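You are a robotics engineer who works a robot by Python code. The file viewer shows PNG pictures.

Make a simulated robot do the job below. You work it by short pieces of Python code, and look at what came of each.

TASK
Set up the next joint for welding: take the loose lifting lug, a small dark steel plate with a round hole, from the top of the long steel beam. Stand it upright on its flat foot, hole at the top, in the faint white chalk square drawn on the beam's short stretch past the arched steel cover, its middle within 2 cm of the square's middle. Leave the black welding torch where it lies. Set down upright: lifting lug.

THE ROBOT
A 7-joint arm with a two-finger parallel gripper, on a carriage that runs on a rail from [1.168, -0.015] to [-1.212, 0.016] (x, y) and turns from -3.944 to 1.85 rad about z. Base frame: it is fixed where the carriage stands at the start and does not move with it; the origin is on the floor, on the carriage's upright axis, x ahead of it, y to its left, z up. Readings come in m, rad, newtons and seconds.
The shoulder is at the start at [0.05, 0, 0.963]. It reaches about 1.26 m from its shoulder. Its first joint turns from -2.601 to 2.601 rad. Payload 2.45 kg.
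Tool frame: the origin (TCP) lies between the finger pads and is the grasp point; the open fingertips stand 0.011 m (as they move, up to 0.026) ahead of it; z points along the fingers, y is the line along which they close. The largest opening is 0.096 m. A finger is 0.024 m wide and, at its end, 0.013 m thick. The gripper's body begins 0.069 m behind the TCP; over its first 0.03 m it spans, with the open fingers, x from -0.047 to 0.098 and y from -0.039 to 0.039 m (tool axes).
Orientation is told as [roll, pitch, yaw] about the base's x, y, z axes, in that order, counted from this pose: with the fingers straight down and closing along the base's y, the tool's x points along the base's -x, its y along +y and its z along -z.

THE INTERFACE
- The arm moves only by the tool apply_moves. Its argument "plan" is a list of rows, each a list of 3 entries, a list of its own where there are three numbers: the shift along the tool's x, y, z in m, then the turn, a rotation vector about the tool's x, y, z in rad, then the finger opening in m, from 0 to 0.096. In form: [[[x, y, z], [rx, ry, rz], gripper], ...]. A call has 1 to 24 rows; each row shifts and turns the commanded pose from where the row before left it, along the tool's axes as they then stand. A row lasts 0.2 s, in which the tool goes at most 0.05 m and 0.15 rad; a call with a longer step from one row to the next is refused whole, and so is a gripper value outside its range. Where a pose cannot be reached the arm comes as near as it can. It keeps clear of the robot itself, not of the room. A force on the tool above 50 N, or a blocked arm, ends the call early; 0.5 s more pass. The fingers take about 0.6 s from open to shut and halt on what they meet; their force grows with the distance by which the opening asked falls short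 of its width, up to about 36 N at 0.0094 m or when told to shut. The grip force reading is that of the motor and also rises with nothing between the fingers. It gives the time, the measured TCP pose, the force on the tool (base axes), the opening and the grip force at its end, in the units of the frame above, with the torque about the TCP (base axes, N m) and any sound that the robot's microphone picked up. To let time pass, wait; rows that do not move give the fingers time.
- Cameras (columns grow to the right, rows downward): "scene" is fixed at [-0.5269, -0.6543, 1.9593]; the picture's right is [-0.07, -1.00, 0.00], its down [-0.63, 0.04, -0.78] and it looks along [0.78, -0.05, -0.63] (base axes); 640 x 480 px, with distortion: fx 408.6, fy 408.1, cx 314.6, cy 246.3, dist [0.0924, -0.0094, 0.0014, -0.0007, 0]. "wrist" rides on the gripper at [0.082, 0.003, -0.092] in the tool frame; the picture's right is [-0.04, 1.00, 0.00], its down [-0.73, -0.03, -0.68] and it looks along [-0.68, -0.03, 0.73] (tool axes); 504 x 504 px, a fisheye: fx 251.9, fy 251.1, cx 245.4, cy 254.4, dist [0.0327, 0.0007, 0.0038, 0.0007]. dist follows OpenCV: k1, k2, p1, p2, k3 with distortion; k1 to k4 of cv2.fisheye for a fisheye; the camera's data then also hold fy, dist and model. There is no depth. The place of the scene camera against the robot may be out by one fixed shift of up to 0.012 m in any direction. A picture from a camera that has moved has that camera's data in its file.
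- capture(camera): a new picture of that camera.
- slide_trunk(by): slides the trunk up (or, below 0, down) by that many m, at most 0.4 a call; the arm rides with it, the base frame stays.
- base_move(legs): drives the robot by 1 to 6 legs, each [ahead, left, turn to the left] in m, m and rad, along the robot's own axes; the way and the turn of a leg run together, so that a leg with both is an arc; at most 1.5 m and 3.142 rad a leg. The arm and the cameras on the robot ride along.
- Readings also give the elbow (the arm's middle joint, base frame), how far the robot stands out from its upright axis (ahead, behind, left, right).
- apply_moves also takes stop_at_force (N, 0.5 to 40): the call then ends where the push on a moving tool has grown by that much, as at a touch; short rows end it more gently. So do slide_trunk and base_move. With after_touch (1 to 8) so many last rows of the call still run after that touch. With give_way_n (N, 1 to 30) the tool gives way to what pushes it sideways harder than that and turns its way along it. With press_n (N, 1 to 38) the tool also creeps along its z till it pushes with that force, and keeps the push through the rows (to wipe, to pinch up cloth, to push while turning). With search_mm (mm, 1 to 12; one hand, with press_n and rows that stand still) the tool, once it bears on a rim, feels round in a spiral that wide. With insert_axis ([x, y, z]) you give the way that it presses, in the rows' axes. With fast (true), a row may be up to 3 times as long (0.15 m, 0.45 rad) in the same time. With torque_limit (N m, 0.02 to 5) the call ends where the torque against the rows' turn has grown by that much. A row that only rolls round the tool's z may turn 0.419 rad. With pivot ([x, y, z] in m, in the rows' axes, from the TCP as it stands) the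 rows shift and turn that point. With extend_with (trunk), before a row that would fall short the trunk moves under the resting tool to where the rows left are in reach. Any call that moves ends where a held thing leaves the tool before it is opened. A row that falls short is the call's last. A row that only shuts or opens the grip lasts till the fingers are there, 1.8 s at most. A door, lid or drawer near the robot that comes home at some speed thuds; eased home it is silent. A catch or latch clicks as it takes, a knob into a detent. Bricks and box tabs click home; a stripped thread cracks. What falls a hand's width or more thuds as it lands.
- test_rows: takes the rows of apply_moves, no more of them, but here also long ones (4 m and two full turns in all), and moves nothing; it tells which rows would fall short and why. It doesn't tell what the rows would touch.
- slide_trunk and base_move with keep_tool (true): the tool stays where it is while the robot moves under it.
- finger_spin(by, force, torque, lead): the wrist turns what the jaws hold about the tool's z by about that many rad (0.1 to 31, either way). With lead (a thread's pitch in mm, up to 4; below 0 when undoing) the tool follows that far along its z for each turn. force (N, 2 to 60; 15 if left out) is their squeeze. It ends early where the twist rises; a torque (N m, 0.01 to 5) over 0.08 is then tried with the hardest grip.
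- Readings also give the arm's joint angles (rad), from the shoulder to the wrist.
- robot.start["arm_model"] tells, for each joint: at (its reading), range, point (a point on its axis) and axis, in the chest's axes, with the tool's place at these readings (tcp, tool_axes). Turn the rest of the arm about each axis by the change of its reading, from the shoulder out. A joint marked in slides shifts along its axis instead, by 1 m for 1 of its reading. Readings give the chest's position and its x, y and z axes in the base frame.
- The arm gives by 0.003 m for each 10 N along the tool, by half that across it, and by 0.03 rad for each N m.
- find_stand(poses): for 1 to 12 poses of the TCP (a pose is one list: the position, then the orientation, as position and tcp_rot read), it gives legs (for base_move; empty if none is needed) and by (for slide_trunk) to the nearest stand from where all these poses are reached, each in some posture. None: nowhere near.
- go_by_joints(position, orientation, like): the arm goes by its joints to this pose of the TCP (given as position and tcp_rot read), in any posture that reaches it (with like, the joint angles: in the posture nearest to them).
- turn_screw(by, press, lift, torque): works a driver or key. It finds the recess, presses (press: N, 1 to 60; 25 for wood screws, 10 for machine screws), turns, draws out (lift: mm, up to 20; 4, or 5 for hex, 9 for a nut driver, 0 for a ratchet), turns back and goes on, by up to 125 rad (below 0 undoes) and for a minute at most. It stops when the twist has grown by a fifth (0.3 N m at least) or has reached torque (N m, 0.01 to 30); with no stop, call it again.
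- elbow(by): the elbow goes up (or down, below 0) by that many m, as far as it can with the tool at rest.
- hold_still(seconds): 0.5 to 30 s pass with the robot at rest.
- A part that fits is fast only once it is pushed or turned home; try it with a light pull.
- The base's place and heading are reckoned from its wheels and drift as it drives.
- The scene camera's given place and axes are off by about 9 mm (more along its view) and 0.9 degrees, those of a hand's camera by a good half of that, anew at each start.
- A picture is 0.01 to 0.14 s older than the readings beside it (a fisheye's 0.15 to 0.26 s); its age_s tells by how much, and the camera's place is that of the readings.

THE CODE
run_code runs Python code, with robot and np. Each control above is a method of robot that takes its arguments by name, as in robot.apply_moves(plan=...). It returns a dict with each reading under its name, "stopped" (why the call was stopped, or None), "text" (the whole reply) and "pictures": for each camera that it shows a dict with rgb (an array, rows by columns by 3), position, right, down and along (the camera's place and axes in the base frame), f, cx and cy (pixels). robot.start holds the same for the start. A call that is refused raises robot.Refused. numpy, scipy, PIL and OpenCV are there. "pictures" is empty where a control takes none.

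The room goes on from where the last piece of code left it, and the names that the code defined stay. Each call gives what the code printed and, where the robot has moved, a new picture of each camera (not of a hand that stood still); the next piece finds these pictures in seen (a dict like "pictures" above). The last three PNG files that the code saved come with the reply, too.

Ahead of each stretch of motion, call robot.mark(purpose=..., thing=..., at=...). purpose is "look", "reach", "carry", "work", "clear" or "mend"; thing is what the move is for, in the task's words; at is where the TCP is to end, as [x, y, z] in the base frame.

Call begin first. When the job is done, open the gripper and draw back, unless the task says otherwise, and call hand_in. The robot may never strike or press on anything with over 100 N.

Request:
begin()

```text
The code runs in /workdir/runs/start0.
t: 0.0
position: [0.3465, -0.4395, 0.9978]
tcp_rot: [-0.005, -0.003, 0.001]
ft_force: [0.1, 0.8, 1.0]
wrist_torque: [-0.01, 0.01, 0.02]
opening: 0.0959
grip_force: 0.1
joint angles: [0.981, 2.018, 0.063, 0.063, 0.0, -2.011, -0.981]
elbow: [0.2986, -0.3622, 1.1728]
trunk travel left (down, up): [-0.468, 0.242]
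robot x, y, heading: [-0.0011, 0.0019, 0.003]
stands out: [1.379, 1.424, 0.229, 0.509]
chest position: [0.0002, -0.0008, 0.9617]
chest axes: [[1.0, 0.0, 0.0], [0.0, 1.0, 0.0], [0.0, 0.0, 1.0]]
at 0 s; pictures: scene, wrist
```

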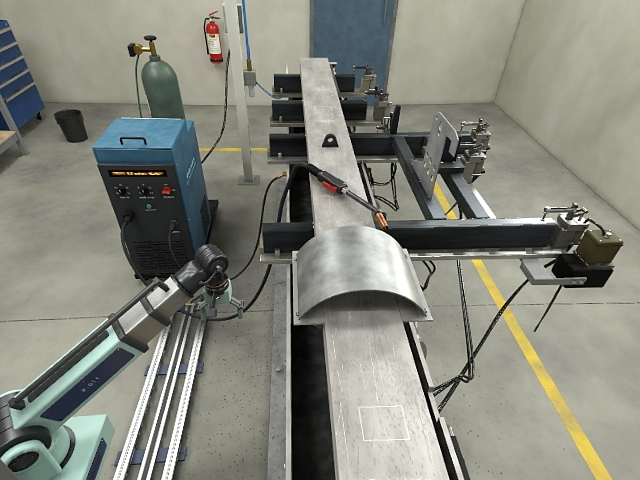

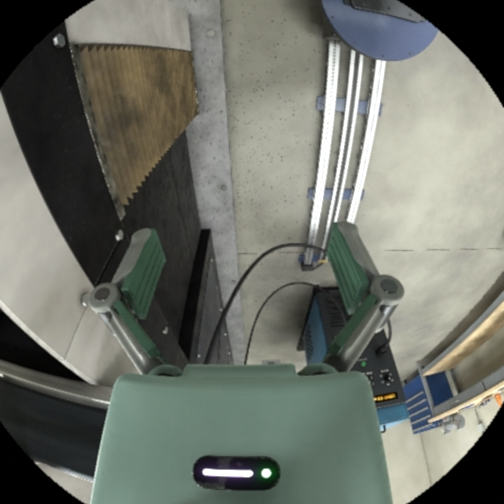

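```python
import cv2
from PIL import Image
s=robot.start
print(s.keys())
for k,v in s.items():
    if k not in('pictures',): print(k,v)
for c,p in s['pictures'].items():
    print(c,{k:(v if k!='rgb' else v.shape) for k,v in p.items()})
def crop(img,x0,y0,x1,y1,k,name):
    im=Image.fromarray(img[y0:y1,x0:x1]).resize(((x1-x0)*k,(y1-y0)*k),Image.BICUBIC); im.save(name)
S0=s['pictures']['scene']
crop(S0['rgb'],270,50,400,200,7,'a.png')
crop(S0['rgb'],280,280,480,480,5,'b.png')
crop(S0['rgb'],0,0,640,480,2,'c.png')
```

```text
dict_keys(['stopped', 'text', 't', 'position', 'tcp_rot', 'ft_force', 'wrist_torque', 'opening', 'grip_force', 'joint angles', 'elbow', 'trunk travel left (down, up)', 'robot x, y, heading', 'stands out', 'chest position', 'chest axes', 'pictures', 'arm_model'])
stopped None
text t: 0.0
position: [0.3465, -0.4395, 0.9978]
tcp_rot: [-0.005, -0.003, 0.001]
ft_force: [0.1, 0.8, 1.0]
wrist_torque: [-0.01, 0.01, 0.02]
opening: 0.0959
grip_force: 0.1
joint angles: [0.981, 2.018, 0.063, 0.063, 0.0, -2.011, -0.981]
elbow: [0.2986, -0.3622, 1.1728]
trunk travel left (down, up): [-0.468, 0.242]
robot x, y, heading: [-0.0011, 0.0019, 0.003]
stands out: [1.379, 1.424, 0.229, 0.509]
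chest position: [0.0002, -0.0008, 0.9617]
chest axes: [[1.0, 0.0, 0.0], [0.0, 1.0, 0.0], [0.0, 0.0, 1.0]]
t 0.0
position [0.3465, -0.4395, 0.9978]
tcp_rot [-0.005, -0.003, 0.001]
ft_force [0.1, 0.8, 1.0]
wrist_torque [-0.01, 0.01, 0.02]
opening 0.0959
grip_force 0.1
joint angles [0.981, 2.018, 0.063, 0.063, 0.0, -2.011, -0.981]
elbow [0.2986, -0.3622, 1.1728]
trunk travel left (down, up) [-0.468, 0.242]
robot x, y, heading [-0.0011, 0.0019, 0.003]
stands out [1.379, 1.424, 0.229, 0.509]
chest position [0.0002, -0.0008, 0.9617]
chest axes [[1.0, 0.0, 0.0], [0.0, 1.0, 0.0], [0.0, 0.0, 1.0]]
arm_model {'at': [0.98053, 2.01725, 0.06248, 0.06248, -0.00017, -2.00992, -0.98053], 'range': [[-2.56563, 2.56563], [0.66323, 2.40855], [0.0, 0.29671], [0.0, 0.29671], [-2.86234, 2.86234], [-2.00713, 2.00713], [-3.00197, 3.00197]], 'point': [[0.05, 0.0, -0.13], [0.05, 0.0, 0.0], [0.252, -0.3016, 0.1738], [0.2934, -0.3634, 0.2094], [0.2934, -0.3634, 0.2094], [0.3436, -0.4383, 0.2525], [0.3439, -0.4387, 0.1875]], 'axis': [[0.0, 0.0, -1.0], [-0.8308, -0.5566, 0.0], [0.502, -0.7494, 0.4318], [0.502, -0.7494, 0.4318], [0.502, -0.7494, 0.4318], [-0.8308, -0.5565, 0.0001], [0.004, -0.0061, -1.0]], 'slides': [False, False, True, True, False, False, False], 'tcp': [0.3445, -0.4396, 0.0359], 'tool_axes': [[-1.0, 0.0, -0.004], [0.0, 1.0, -0.0061], [0.004, -0.0061, -1.0]]}
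scene {'position': array([-0.5269, -0.6543,  1.9593]), 'right': array([-0.0692, -0.9976,  0.    ]), 'down': array([-0.6251,  0.0434, -0.7794]), 'along': array([ 0.7775, -0.0539, -0.6266]), 'f': 408.6, 'cx': 314.6, 'cy': 246.3, 'fy': 408.1, 'dist': array([ 0.0924, -0.0094,  0.0014, -0.0007,  0.    ]), 'model': 'radial', 'age_s': 0.025, 'rgb': (480, 640, 3)}
wrist {'position': array([ 0.2627, -0.4344,  1.0921]), 'right': array([ 0.0404,  0.9992, -0.0044]), 'down': array([ 0.7302, -0.0265,  0.6827]), 'along': array([ 0.682 , -0.0308, -0.7307]), 'f': 251.9, 'cx': 245.4, 'cy': 254.4, 'fy': 251.1, 'dist': array([0.0327, 0.0007, 0.0038, 0.0007]), 'model': 'fisheye', 'age_s': 0.162, 'rgb': (504, 504, 3)}
at 0 s; pictures: a.png, b.png, c.png
```

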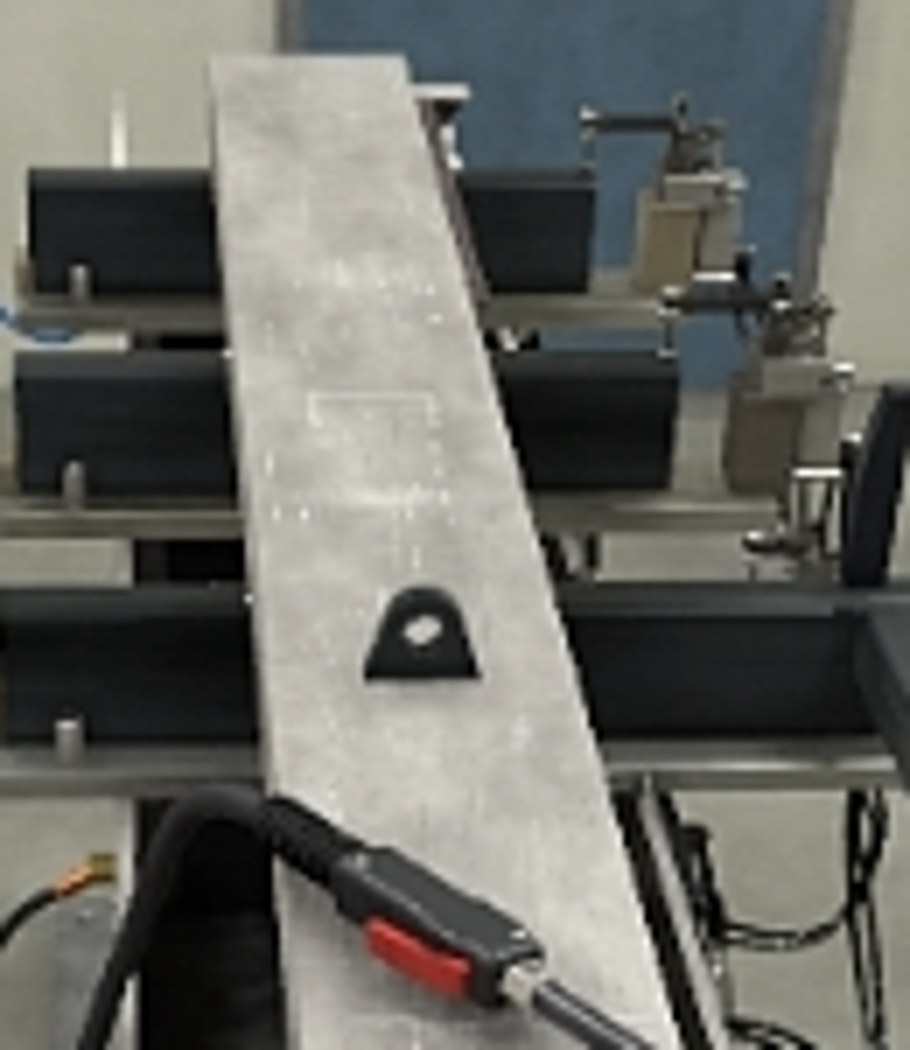

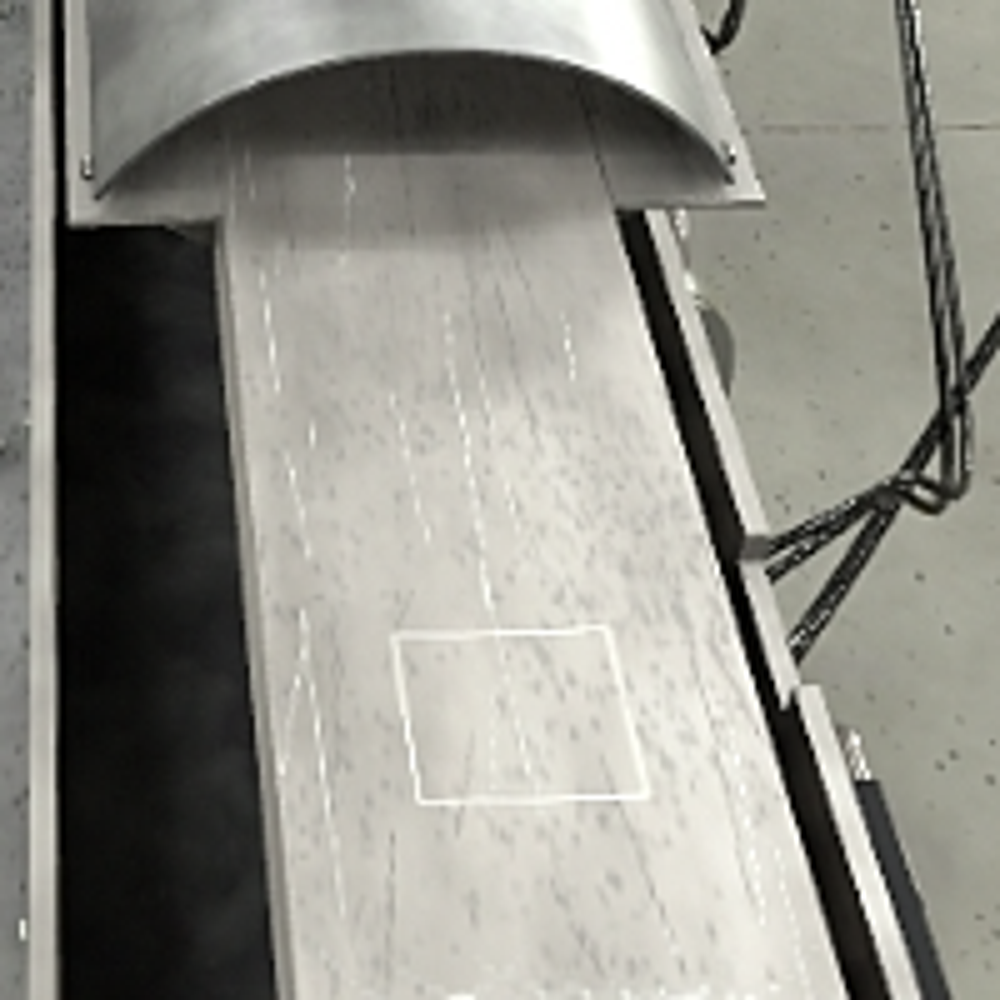

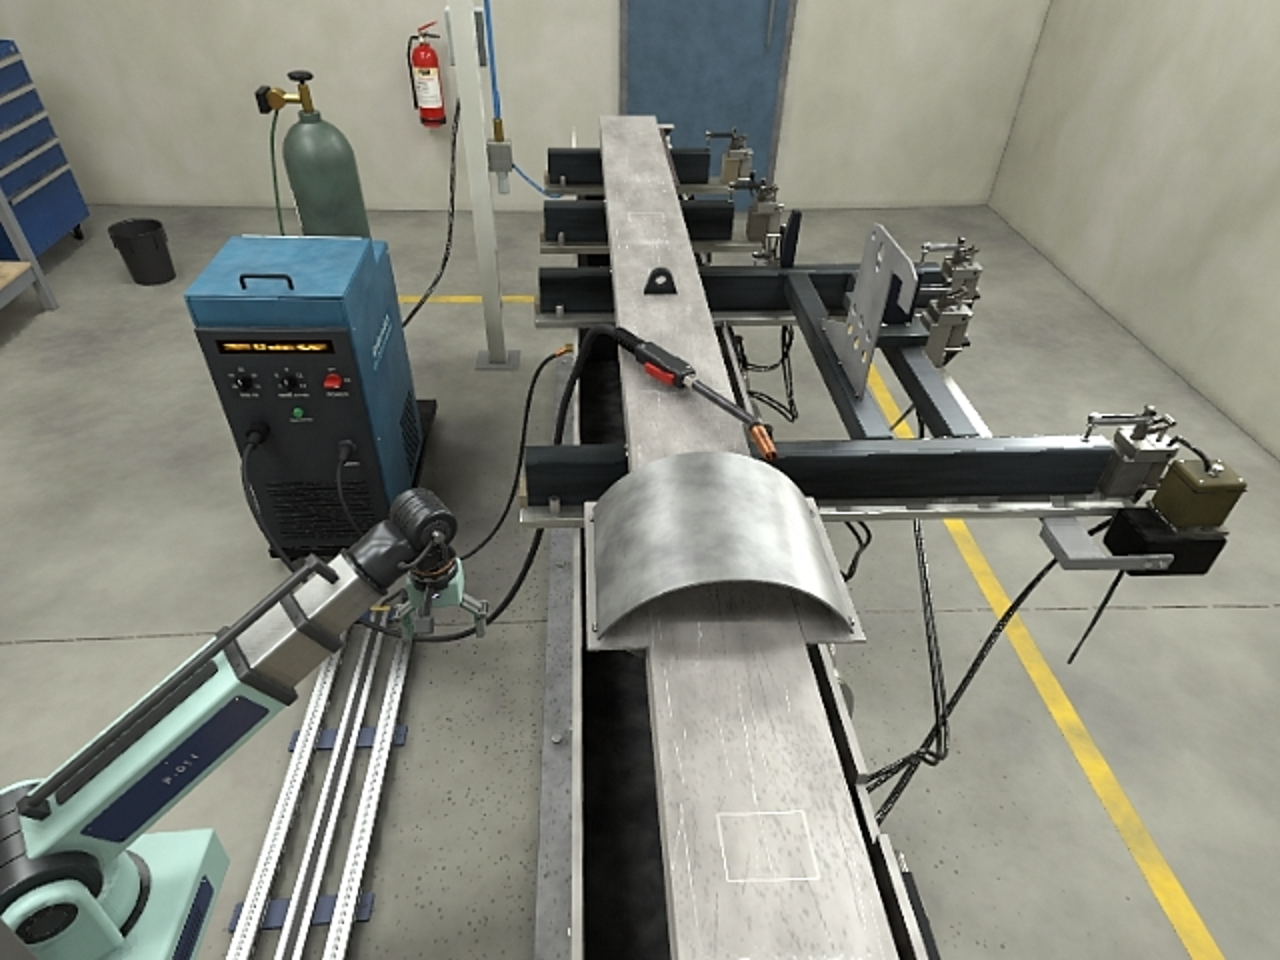

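```python
from scipy.spatial.transform import Rotation as Rot
def Kmat(p): return np.array([[p['f'],0,p['cx']],[0,p['fy'],p['cy']],[0,0,1.]])
def Rc(p):
    R=np.stack([p['right'],p['down'],p['along']],1)
    u,_,vt=np.linalg.svd(R); return u@vt
def ray(p,uv):
    pt=np.array(uv,float).reshape(-1,1,2)
    if p['model']=='fisheye': n=cv2.fisheye.undistortPoints(pt,Kmat(p),np.array(p['dist'],float).reshape(4,1))
    else: n=cv2.undistortPoints(pt,Kmat(p),np.array(p['dist'],float))
    n=n.reshape(-1,2); d=np.c_[n,np.ones(len(n))]@Rc(p).T
    d/=np.linalg.norm(d,axis=1)[:,None]
    return d if np.ndim(uv)>1 else d[0]
def proj(p,X):
    X=np.atleast_2d(np.array(X,float)); c=(X-p['position'])@Rc(p)
    if p['model']=='fisheye':
        r=np.hypot(c[:,0],c[:,1]); th=np.arctan2(r,c[:,2]); k=p['dist']
        td=th*(1+k[0]*th**2+k[1]*th**4+k[2]*th**6+k[3]*th**8)
        s=td/np.maximum(r,1e-9)
        return np.c_[p['f']*c[:,0]*s+p['cx'],p['fy']*c[:,1]*s+p['cy']]
    uv,_=cv2.projectPoints(c,np.zeros(3),np.zeros(3),Kmat(p),np.array(p['dist'],float))
    return uv.reshape(-1,2)
def onz(p,uv,z):
    d=ray(p,uv); 
    if d.ndim==1: return p['position']+d*(z-p['position'][2])/d[2]
    return p['position']+d*((z-p['position'][2])/d[:,2])[:,None]
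def tri(obs):
    A=np.zeros((3,3));b=np.zeros(3)
    for p,uv in obs:
        d=ray(p,uv);M=np.eye(3)-np.outer(d,d);A+=M;b+=M@p['position']
    X=np.linalg.solve(A,b)
    return X,[np.round(proj(p,X)[0]-np.array(uv),1) for p,uv in obs]
def ortho(p,z,x0,x1,y0,y1,res):
    xs=np.arange(x1,x0,-res);ys=np.arange(y1,y0,-res)
    Y,X=np.meshgrid(ys,xs)
    uv=proj(p,np.c_[X.ravel(),Y.ravel(),np.full(X.size,z)]).astype(np.float32)
    return cv2.remap(p['rgb'],uv[:,0].reshape(X.shape),uv[:,1].reshape(X.shape),cv2.INTER_CUBIC)
W0=s['pictures']['wrist']
crop(W0['rgb'],0,0,504,504,2,'a.png')
crop(S0['rgb'],180,200,340,400,6,'b.png')
for z in (0.6,0.7,0.8,0.9,1.0):
    print(z,onz(S0,[[359,407],[402,405.5],[409.5,439],[364,440],[322,147],[338,147],[300,58],[327,58],[293,324],[432,321]],z).round(3)[:,:2].tolist())
print(proj(S0,s['position']))
```

```text
0.6 [[0.246, -0.865], [0.243, -1.017], [0.127, -1.013], [0.132, -0.863], [2.354, -0.91], [2.345, -1.031], [4.77, -0.847], [4.748, -1.17], [0.636, -0.642], [0.615, -1.238]]
0.7 [[0.189, -0.85], [0.186, -0.991], [0.079, -0.987], [0.084, -0.848], [2.142, -0.891], [2.134, -1.003], [4.38, -0.833], [4.36, -1.132], [0.551, -0.643], [0.531, -1.195]]
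0.8 [[0.132, -0.834], [0.129, -0.964], [0.031, -0.96], [0.035, -0.833], [1.93, -0.873], [1.922, -0.976], [3.99, -0.819], [3.972, -1.094], [0.465, -0.644], [0.447, -1.152]]
0.9 [[0.075, -0.819], [0.073, -0.937], [-0.017, -0.934], [-0.013, -0.817], [1.718, -0.854], [1.711, -0.948], [3.601, -0.805], [3.584, -1.056], [0.38, -0.645], [0.363, -1.109]]
1.0 [[0.018, -0.803], [0.016, -0.91], [-0.066, -0.908], [-0.062, -0.802], [1.506, -0.835], [1.5, -0.92], [3.211, -0.79], [3.196, -1.018], [0.294, -0.646], [0.279, -1.066]]
[[225.51946239 315.22531583]]
at 0 s; pictures: a.png, b.png
```

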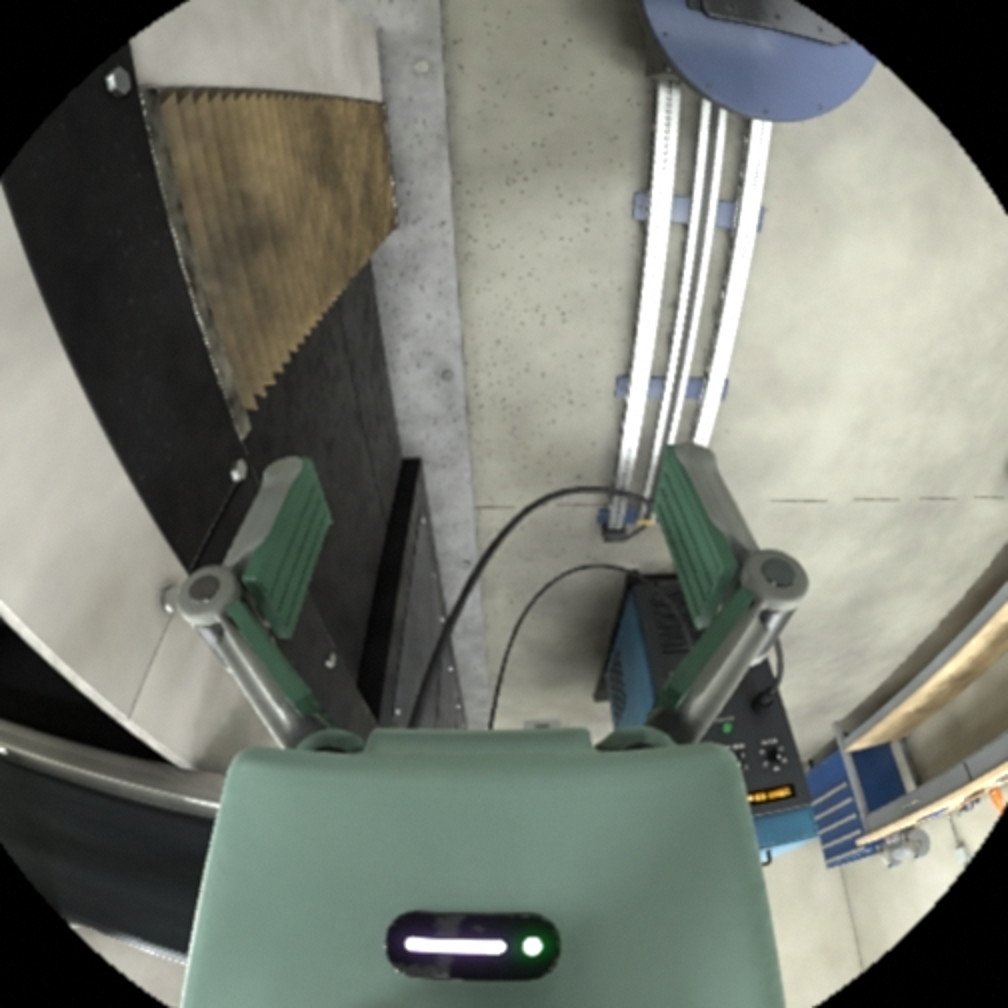

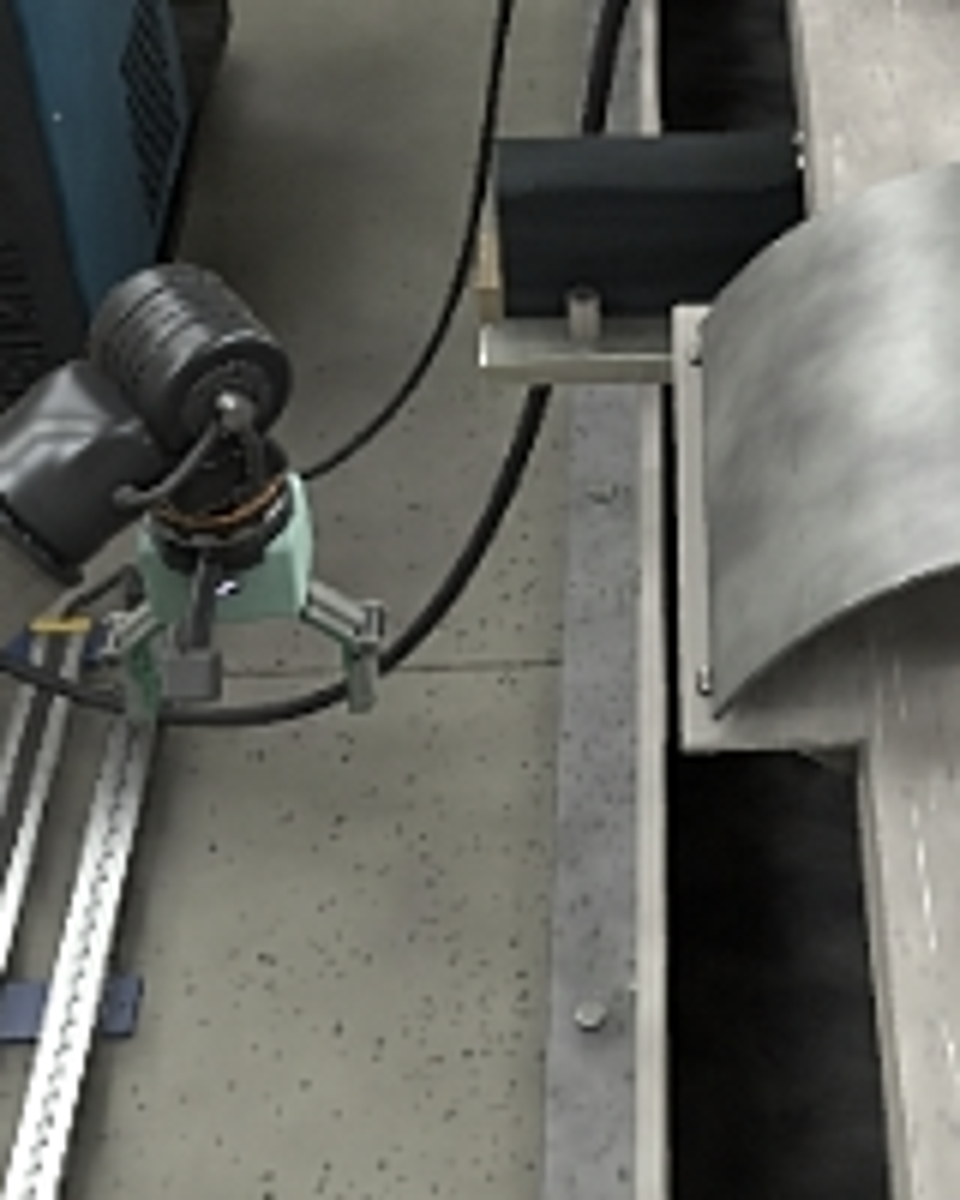

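```python
print(tri([(S0,(297.5,313.5)),(W0,(59,40))]))
print(tri([(S0,(296,258)),(W0,(119,235))]))
print(tri([(S0,(296,258)),(W0,(84,300))]))
print(tri([(S0,(297.5,313.5)),(W0,(119,235))]))
print('floor bolt',tri([(S0,(278,369.5)),(W0,(211,33))]))
print('floor bolt2',tri([(S0,(280,282.5)),(W0,(223,187))]))
print('rail end',onz(S0,(190,304),0.03),onz(W0,(310,268),0.03))
# rectify wrist view toward the beam
def rect(p,along,up,f,n=900):
    a=np.array(along,float);a/=np.linalg.norm(a);r=np.cross(a,up);r/=np.linalg.norm(r);d=np.cross(a,r)
    u,v=np.meshgrid(np.arange(n)-n/2,np.arange(n)-n/2)
    D=a+u[...,None]/f*r+v[...,None]/f*d
    uv=proj(p,p['position']+D.reshape(-1,3)).astype(np.float32)
    return cv2.remap(p['rgb'],uv[:,0].reshape(n,n),uv[:,1].reshape(n,n),cv2.INTER_CUBIC)
Image.fromarray(rect(W0,[0.6,-0.55,-0.6],[0,0,1],450)).save('a.png')
```

```text
(array([ 0.27023217, -0.59705126,  0.99104441]), [array([-20.6,  19.7]), array([-91.4, 113.1])])
(array([ 0.48997772, -0.62646396,  0.95935022]), [array([-9.8, 30.2]), array([-27.3,  87.1])])
(array([ 0.55518114, -0.67126422,  0.95682144]), [array([ 2.5, 17.2]), array([ 5.3, 42.9])])
(array([ 0.50631202, -0.66065527,  0.79172694]), [array([-0.3,  3.2]), array([-0.7,  6.9])])
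floor bolt (array([ 0.24405366, -0.52935671,  0.82402679]), [array([-19.9,   6.1]), array([-62.8,  22.3])])
floor bolt2 (array([ 0.29029758, -0.52415951,  1.12320274]), [array([-31.8,  15.9]), array([-397. ,  273.7])])
rail end [1.33832256 0.00938582 0.03      ] [ 1.38431652 -0.08337519  0.03      ]
at 0 s; pictures: a.png
```

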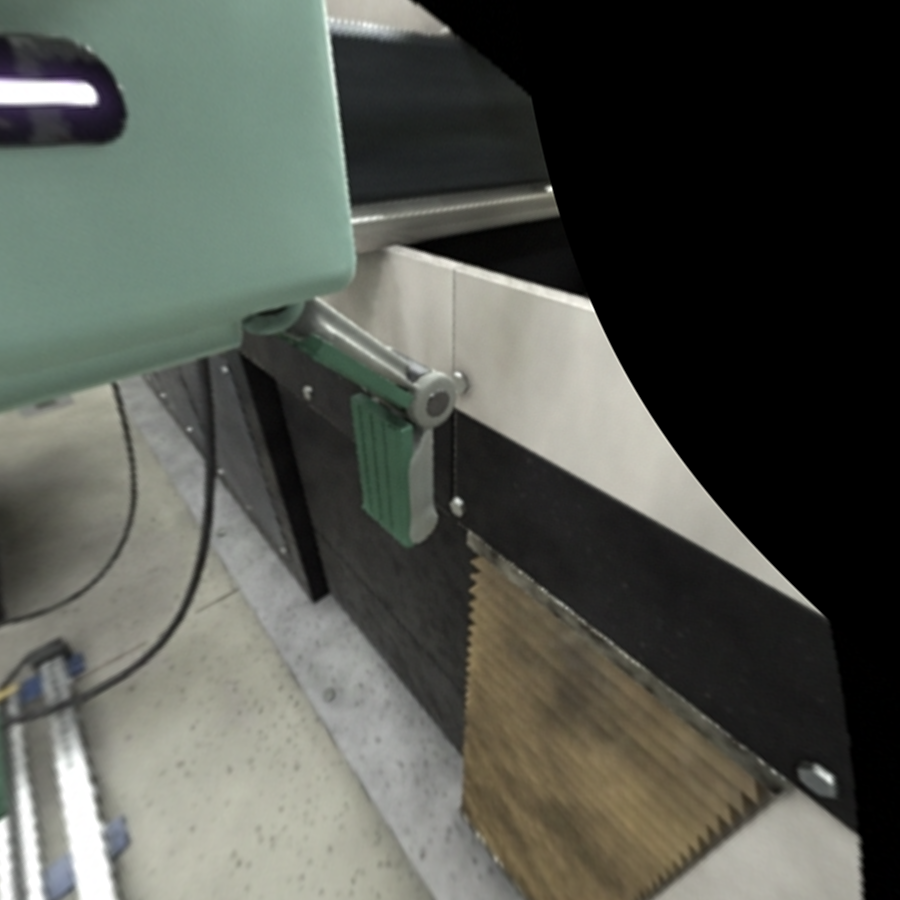

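```python
def ony(p,uv,y):
    d=ray(p,uv); return p['position']+d*(y-p['position'][1])/d[1]
def onx(p,uv,x):
    d=ray(p,uv); return p['position']+d*(x-p['position'][0])/d[0]
for z in (0.8,0.9,1.0,1.1):
    print(z,onz(S0,[[288,265],[288,330],[287,400],[286.5,470],[260,259],[291,259],[263,223],[313,222]],z).round(3)[:,:2].tolist())
for y in (-0.62,-0.63,-0.64):
    print(y,[ony(W0,uv,y).round(3).tolist() for uv in [(2,305),(33,332),(66,358),(85,376)]])
for x in (0.6,0.65,0.7,0.75):
    print(x,[onx(W0,uv,x).round(3).tolist() for uv in [(2,368),(60,380),(108,390),(40,468),(92,483)]])
crop(W0['rgb'],0,280,140,504,5,'a.png')
```

```text
0.8 [[0.792, -0.632], [0.439, -0.625], [0.169, -0.618], [-0.028, -0.614], [0.84, -0.511], [0.831, -0.645], [1.11, -0.516], [1.102, -0.759]]
0.9 [[0.678, -0.634], [0.356, -0.628], [0.109, -0.621], [-0.071, -0.618], [0.722, -0.523], [0.713, -0.646], [0.969, -0.528], [0.961, -0.75]]
1.0 [[0.564, -0.636], [0.272, -0.63], [0.049, -0.624], [-0.114, -0.621], [0.604, -0.536], [0.596, -0.647], [0.827, -0.54], [0.821, -0.741]]
1.1 [[0.451, -0.637], [0.189, -0.633], [-0.011, -0.628], [-0.157, -0.625], [0.486, -0.548], [0.479, -0.648], [0.686, -0.552], [0.68, -0.732]]
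-0.62 [[0.372, -0.62, 1.023], [0.412, -0.62, 1.021], [0.465, -0.62, 1.019], [0.504, -0.62, 1.022]]
-0.63 [[0.378, -0.63, 1.019], [0.42, -0.63, 1.017], [0.475, -0.63, 1.015], [0.517, -0.63, 1.018]]
-0.64 [[0.384, -0.64, 1.016], [0.428, -0.64, 1.013], [0.486, -0.64, 1.011], [0.53, -0.64, 1.015]]
0.6 [[0.6, -0.893, 1.019], [0.6, -0.74, 1.01], [0.6, -0.646, 1.01], [0.6, -0.73, 1.15], [0.6, -0.64, 1.144]]
0.65 [[0.65, -0.962, 1.008], [0.65, -0.786, 0.998], [0.65, -0.678, 0.997], [0.65, -0.773, 1.159], [0.65, -0.671, 1.152]]
0.7 [[0.7, -1.03, 0.997], [0.7, -0.831, 0.985], [0.7, -0.709, 0.985], [0.7, -0.817, 1.167], [0.7, -0.701, 1.16]]
0.75 [[0.75, -1.098, 0.986], [0.75, -0.876, 0.973], [0.75, -0.74, 0.973], [0.75, -0.861, 1.176], [0.75, -0.732, 1.167]]
at 0 s; pictures: a.png
```

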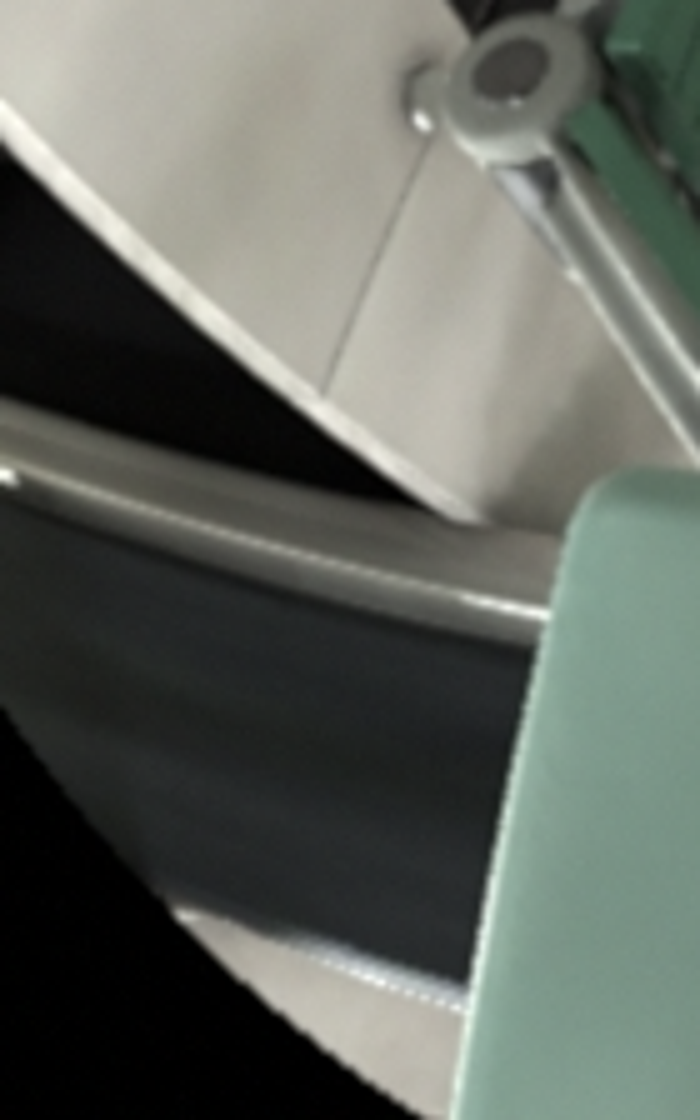

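```python
for zb in (1.13,1.16,1.19):
    L=onz(S0,[[322,146.5],[338.3,146.5]],zb); top=onx(S0,(330,133.5),L[:,0].mean())
    sq=onz(S0,[[359,407],[402,405.5],[409.5,439],[364,440]],zb)
    cv=onz(S0,[[299,319.5],[427,318]],zb); ap=onx(S0,(363,290),cv[:,0].mean())
    print(zb,'lug',L.round(3).tolist(),'top',top.round(3),'sq',sq.mean(0).round(3),np.linalg.norm(sq[0]-sq[1]).round(3),'cover',cv.round(3).tolist(),ap.round(3), 'far apex',onz(S0,(352,226),ap[2]).round(3))
    print('  torch',onz(S0,[[310,166],[345,190],[385,227],[297,166]],zb+0.02).round(3).tolist())
# cable: closest pairs of rays
cs=[(270,270),(266,280),(260,291),(250,305),(240,314),(228,319),(215,320),(205,319),(195,317),(186,314),(180,311)]
cw=np.array([(205,360),(215,332),(226,305),(240,280),(252,263),(266,251),(280,245),(295,244),(310,245),(325,249)],float)
cwd=np.concatenate([np.linspace(cw[i],cw[i+1],10) for i in range(len(cw)-1)])
for a in cs:
    best=min(((np.abs(np.array(tri([(S0,a),(W0,tuple(b))])[1])).sum(),tuple(b)) for b in cwd))
    print(a,np.round(best[0],1),tri([(S0,a),(W0,best[1])])[0].round(2))
print(robot.find_stand(poses=[[1.17,-0.85,1.2,0,0,-1.57],[1.17,-0.85,1.38,0,0,-1.57]]))
```

```text
1.13 lug [[1.236, -0.811, 1.13], [1.23, -0.886, 1.13]] top [ 1.233 -0.846  1.193] sq [-0.091 -0.828  1.13 ] 0.093 cover [[0.197, -0.663, 1.13], [0.18, -1.001, 1.13]] [ 0.189 -0.825  1.236] far apex [ 0.46  -0.835  1.236]
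  torch [[1.012, -0.742, 1.15], [0.811, -0.863, 1.15], [0.564, -0.966, 1.15], [1.016, -0.688, 1.15]]
1.16 lug [[1.172, -0.805, 1.16], [1.167, -0.878, 1.16]] top [ 1.169 -0.839  1.22 ] sq [-0.107 -0.822  1.16 ] 0.09 cover [[0.171, -0.663, 1.16], [0.155, -0.988, 1.16]] [ 0.163 -0.818  1.263] far apex [ 0.424 -0.829  1.263]
  torch [[0.955, -0.739, 1.18], [0.762, -0.855, 1.18], [0.524, -0.955, 1.18], [0.959, -0.687, 1.18]]
1.19 lug [[1.108, -0.8, 1.19], [1.103, -0.869, 1.19]] top [ 1.106 -0.832  1.248] sq [-0.123 -0.816  1.19 ] 0.086 cover [[0.145, -0.663, 1.19], [0.129, -0.976, 1.19]] [ 0.137 -0.812  1.289] far apex [ 0.388 -0.822  1.289]
  torch [[0.898, -0.735, 1.21], [0.712, -0.848, 1.21], [0.483, -0.943, 1.21], [0.902, -0.685, 1.21]]
(270, 270) 0.7 [ 0.98 -0.54  0.61]
(266, 280) 0.3 [ 0.96 -0.52  0.56]
(260, 291) 0.6 [ 0.91 -0.49  0.54]
(250, 305) 0.0 [ 0.85 -0.44  0.5 ]
(240, 314) 0.2 [ 0.86 -0.38  0.43]
(228, 319) 0.0 [ 0.94 -0.3   0.32]
(215, 320) 1.0 [ 0.97 -0.23  0.28]
(205, 319) 0.2 [ 0.91 -0.2   0.36]
(195, 317) 0.2 [ 1.03 -0.11  0.25]
(186, 314) 4.0 [ 1.66  0.17 -0.43]
(180, 311) 10.8 [ 1.9   0.29 -0.66]
{'stopped': None, 'text': 'legs: None\nby: None', 'legs': None, 'by': None, 'pictures': {}}
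at 0 s; pictures: scene, wrist
```

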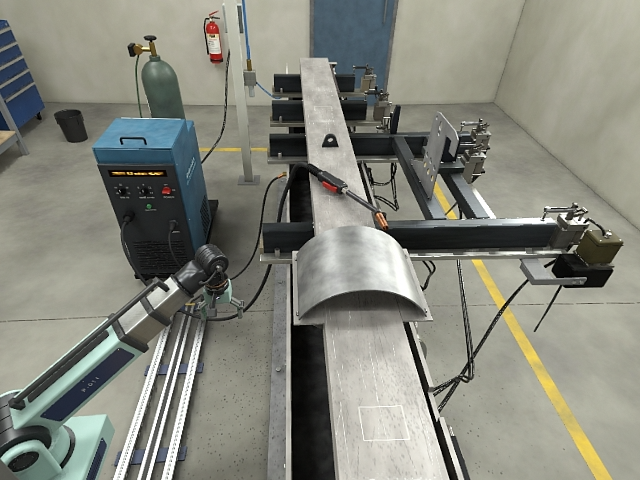

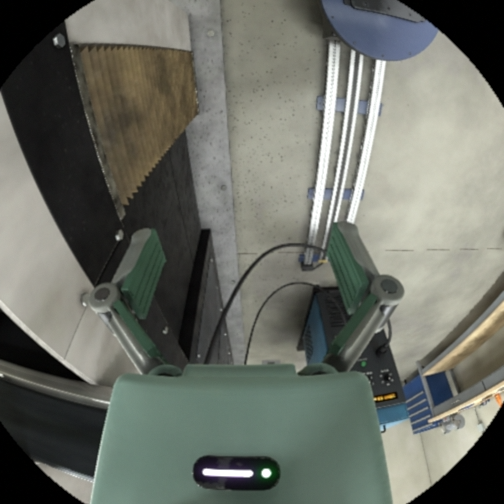

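```python
for z in (1.2,1.25,1.3,1.35,1.38):
    print(z,robot.find_stand(poses=[[1.17,-0.84,z,0,0,-1.57]])['text'].replace('\n',' '),'|',robot.find_stand(poses=[[-0.11,-0.82,z,0,0,-1.57]])['text'].replace('\n',' '))
for z in (0.05,0.1,0.15): print(z,onz(W0,[[322,5],[335,35],[360,55],[390,60],[420,52],[437,33]],z).round(2)[:,:2].tolist())
for z in (0.7,0.8,0.9): print(z,onz(S0,[[106,415],[114,430],[72,416]],z).round(2)[:,:2].tolist())
print('welder',onz(S0,[[137,279],[197,279],[218,201]],0.05).round(2))
```

```text
1.2 legs: [[0.9873, -0.0126, 0.0]] by: 0.2 | legs: [] by: 0.2
1.25 legs: [[0.9652, -0.0124, 0.0]] by: 0.2 | legs: [] by: 0.2
1.3 legs: [[0.9652, -0.0124, 0.0]] by: 0.2 | legs: [] by: 0.2
1.35 legs: [[0.9652, -0.0124, 0.0]] by: 0.2 | legs: [] by: 0.2
1.38 legs: None by: None | legs: None by: None
0.05 [[0.03, -0.16], [0.14, -0.11], [0.21, 0.0], [0.21, 0.13], [0.14, 0.27], [0.04, 0.34]]
0.1 [[0.04, -0.17], [0.15, -0.12], [0.21, -0.02], [0.21, 0.11], [0.15, 0.24], [0.05, 0.3]]
0.15 [[0.05, -0.18], [0.15, -0.14], [0.21, -0.04], [0.21, 0.08], [0.16, 0.2], [0.06, 0.27]]
0.7 [[0.23, -0.04], [0.18, -0.08], [0.24, 0.06]]
0.8 [[0.17, -0.09], [0.12, -0.13], [0.18, 0.0]]
0.9 [[0.11, -0.14], [0.07, -0.17], [0.12, -0.05]]
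welder [[ 1.58  0.39  0.05]
 [ 1.55 -0.    0.05]
 [ 2.52 -0.03  0.05]]
at 0 s; pictures: scene, wrist
```

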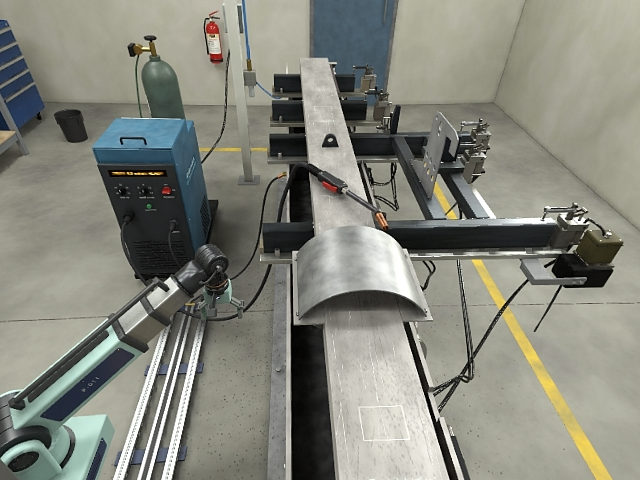

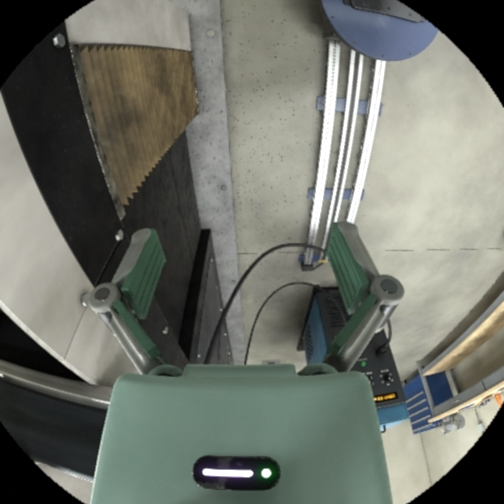

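```python
from scipy.interpolate import CubicSpline, PchipInterpolator
from scipy.spatial.transform import Slerp
R0=np.diag([-1.,1,-1])
def Rof(rpy): return Rot.from_euler('xyz',rpy).as_matrix()@R0
def rpyof(R): return Rot.from_matrix(R@R0.T).as_euler('xyz')
def rows_from(P,Rs,G):
    rows=[]
    for i in range(1,len(P)):
        d=Rs[i-1].T@(P[i]-P[i-1]); r=Rot.from_matrix(Rs[i-1].T@Rs[i]).as_rotvec()
        rows.append([d.tolist(),r.tolist(),float(G[i])])
    return rows
def path(st,wps,R1,g0,g1,n=None,step=0.04,rstep=0.12,rot_end=1.0,ease=True):
    p0=np.array(st['position'],float);Ra=Rof(st['tcp_rot'])
    W=np.vstack([p0]+[np.array(w,float) for w in wps])
    t=np.r_[0,np.cumsum(np.linalg.norm(np.diff(W,axis=0),axis=1))]
    f=PchipInterpolator(t,W) if len(W)>2 else (lambda u: W[0]+np.outer(u/t[-1],W[1]-W[0]))
    ang=np.linalg.norm(Rot.from_matrix(Ra.T@R1).as_rotvec())
    if n is None: n=int(max(2,np.ceil(max(t[-1]/step,ang/rstep/rot_end)*(1.15 if ease else 1))))
    if ease:
        w=np.ones(n); 
        if n>=5: w[0]=w[-1]=0.45; w[1]=w[-2]=0.85
        u=np.r_[0,np.cumsum(w)]/w.sum()
    else: u=np.linspace(0,1,n+1)
    P=f(u*t[-1]); sl=Slerp([0,1],Rot.from_matrix([Ra,R1]))
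    Rs=sl(np.clip(u/rot_end,0,1)).as_matrix()
    G=g0+(g1-g0)*u
    return rows_from(P,Rs,G)
Rg=Rof([0,0,-np.pi/2])
rows=path(s,[[0.51,-0.83,1.10]],Rg,0.096,0.06)
print(len(rows)); print(robot.test_rows(plan=rows)['text'])
for z in (0.96,1.12,1.14,1.16):
    print(z,robot.test_rows(plan=path(s,[[0.51,-0.83,z]],Rg,0.096,0.06))['text'])
```

```text
16
every row is in reach
0.96 every row is in reach
1.12 every row is in reach
1.14 every row is in reach
1.16 every row is in reach
at 0 s; pictures: scene, wrist
```

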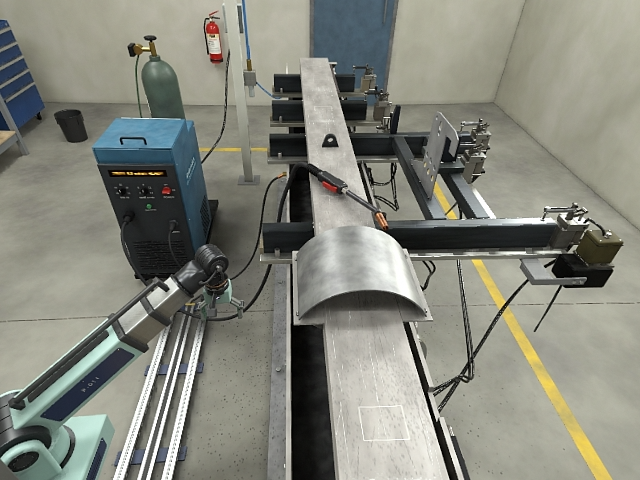

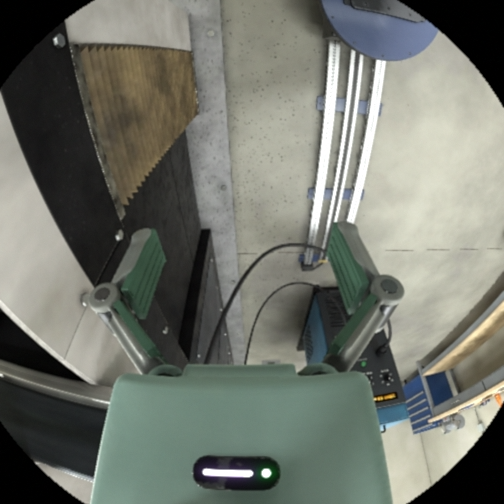

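```python
robot.mark(purpose="reach",thing="lifting lug",at=[1.17,-0.84,1.2])
r1=robot.slide_trunk(by=0.235)
print(r1['text'])
```

```text
t: 3.3
position: [0.3443, -0.4391, 1.2334]
tcp_rot: [-0.007, -0.005, 0.0]
ft_force: [0.0, -0.2, 0.3]
wrist_torque: [-0.02, -0.01, -0.03]
opening: 0.0959
grip_force: 0.1
joint angles: [0.981, 2.018, 0.063, 0.063, 0.0, -2.009, -0.981]
elbow: [0.2938, -0.3626, 1.4074]
trunk travel left (down, up): [-0.703, 0.007]
robot x, y, heading: [-0.0011, 0.0019, 0.003]
stands out: [1.379, 1.424, 0.229, 0.509]
chest position: [-0.0004, -0.0002, 1.1965]
chest axes: [[1.0, 0.0, 0.0], [0.0, 1.0, 0.0], [0.0, 0.0, 1.0]]
at 3 s; pictures: scene, wrist
```

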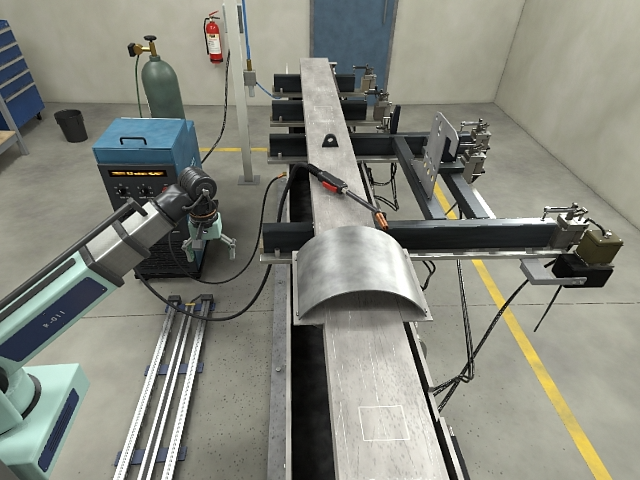

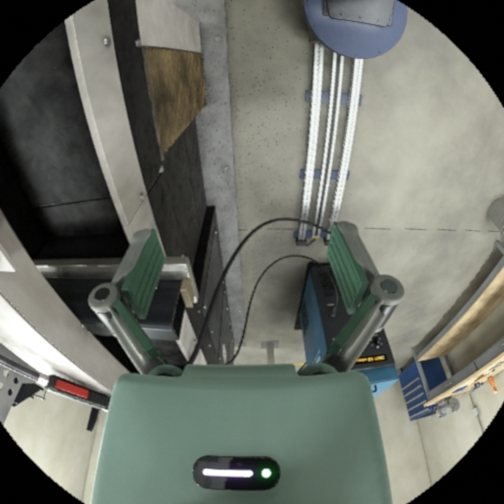

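```python
S1,W1=seen['scene'],seen['wrist']
print('trigger',tri([(S1,(329.5,187)),(W1,(71,388))]))
print('plate corner',tri([(S1,(260,259)),(W1,(188,263))]))
print('xbeam top corner',tri([(S1,(263,223.5)),(W1,(178,337))]))
Image.fromarray(rect(W1,[0.7,-0.5,-0.4],[0,0,1],600)).save('a.png')
crop(W1['rgb'],0,200,250,450,4,'b.png')
```

```text
trigger (array([ 0.69496418, -0.79144687,  1.23247356]), [array([0.2, 0.5]), array([0.3, 0.9])])
plate corner (array([ 0.54289608, -0.54091138,  1.04713432]), [array([-0.2,  1.1]), array([-0.6,  2.3])])
xbeam top corner (array([ 0.62134913, -0.55838956,  1.13894433]), [array([0.5, 1.2]), array([0.8, 2.5])])
at 3 s; pictures: a.png, b.png
```

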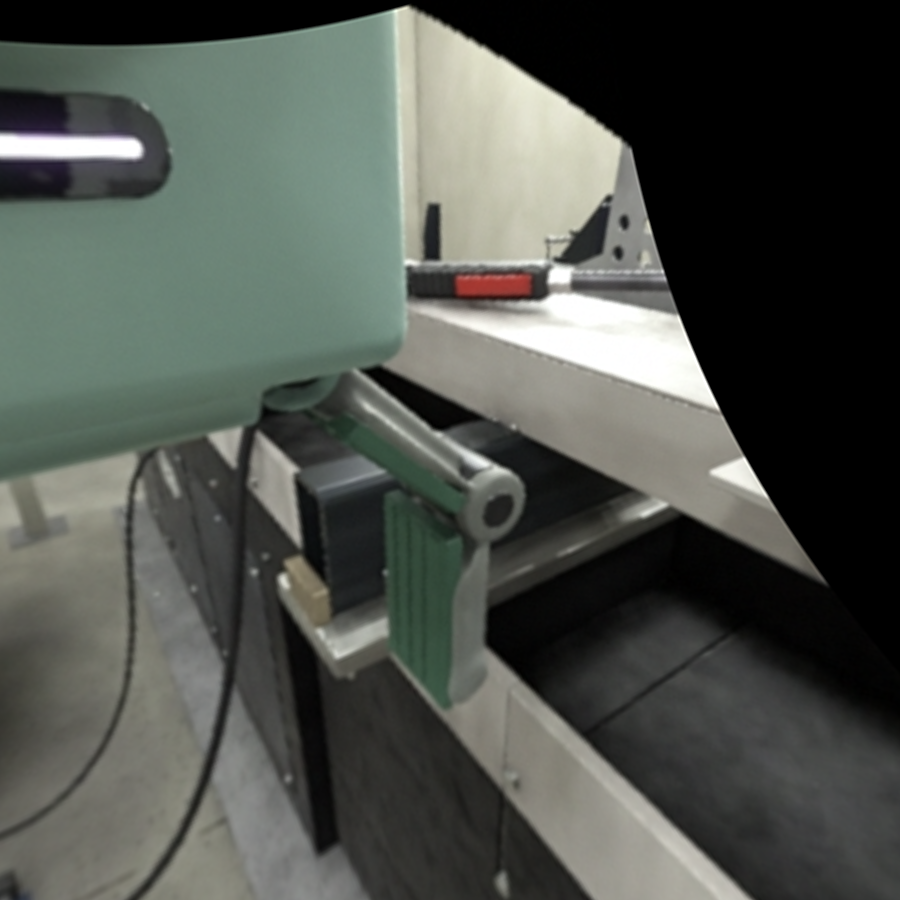

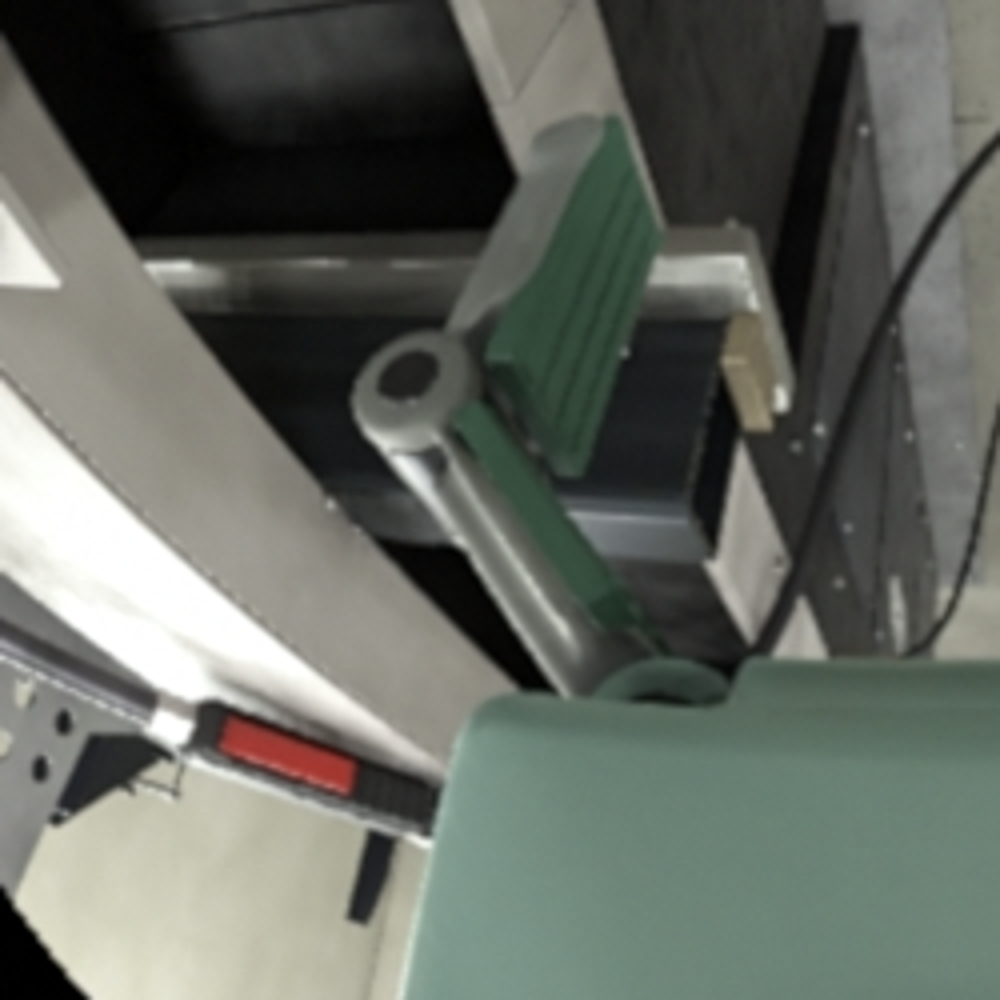

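```python
robot.mark(purpose="reach",thing="lifting lug",at=[1.06,-0.83,1.25])
r2=robot.base_move(legs=[[0.58,-0.009,0]])
print(r2['text'])
```

```text
t: 6.8
position: [0.925, -0.4481, 1.2345]
tcp_rot: [-0.005, -0.004, -0.004]
ft_force: [0.0, 0.6, -0.3]
wrist_torque: [0.02, -0.01, -0.02]
opening: 0.0959
grip_force: 0.1
joint angles: [0.981, 2.018, 0.063, 0.063, 0.0, -2.011, -0.981]
elbow: [0.8787, -0.3701, 1.4057]
trunk travel left (down, up): [-0.702, 0.008]
robot x, y, heading: [0.5834, -0.0056, -0.004]
stands out: [0.795, 2.007, 0.229, 0.509]
chest position: [0.5836, -0.0086, 1.1973]
chest axes: [[1.0, -0.0027, 0.0001], [0.0027, 1.0, 0.0], [-0.0001, 0.0, 1.0]]
at 7 s; pictures: scene, wrist
```

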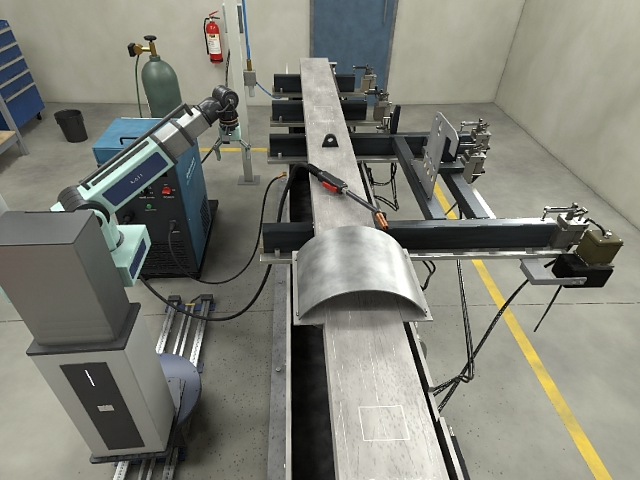

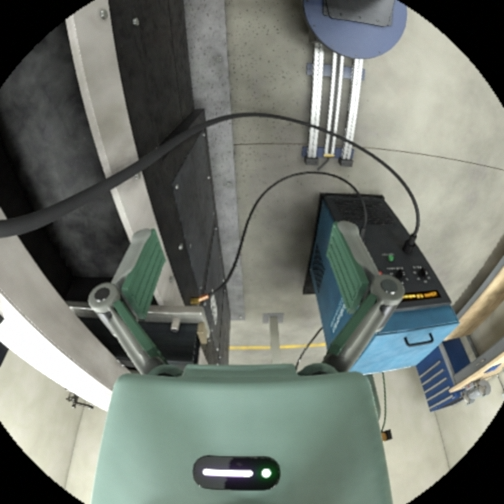

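```python
S2,W2=seen['scene'],seen['wrist']
rows=path(r2,[[0.985,-0.59,1.298],[1.04,-0.73,1.35]],Rof([0,0,-np.radians(80)]),0.096,0.07)
t=robot.test_rows(plan=rows)['text'];print(len(rows),t)
if t.startswith('every'):
    robot.mark(purpose="reach",thing="lifting lug",at=[1.06,-0.83,1.25])
    r3=robot.apply_moves(plan=rows);print(r3['text'])
```

```text
14 every row is in reach
t: 10.5
position: [1.0445, -0.7305, 1.3489]
tcp_rot: [-0.005, -0.003, -1.398]
ft_force: [0.2, -0.1, 0.0]
wrist_torque: [0.01, 0.01, 0.0]
opening: 0.0704
grip_force: 0.1
joint angles: [1.051, 1.988, 0.225, 0.225, -0.003, -1.986, 0.342]
elbow: [1.0002, -0.6492, 1.5261]
joints allow a turn about the tool's z of: [2.618, -3.316]
trunk travel left (down, up): [-0.702, 0.008]
robot x, y, heading: [0.5839, -0.0056, -0.004]
stands out: [0.795, 2.008, 0.229, 0.772]
chest position: [0.5843, -0.007, 1.1966]
chest axes: [[1.0, -0.0027, 0.0], [0.0027, 1.0, 0.0], [0.0, 0.0, 1.0]]
at 11 s; pictures: scene, wrist
```

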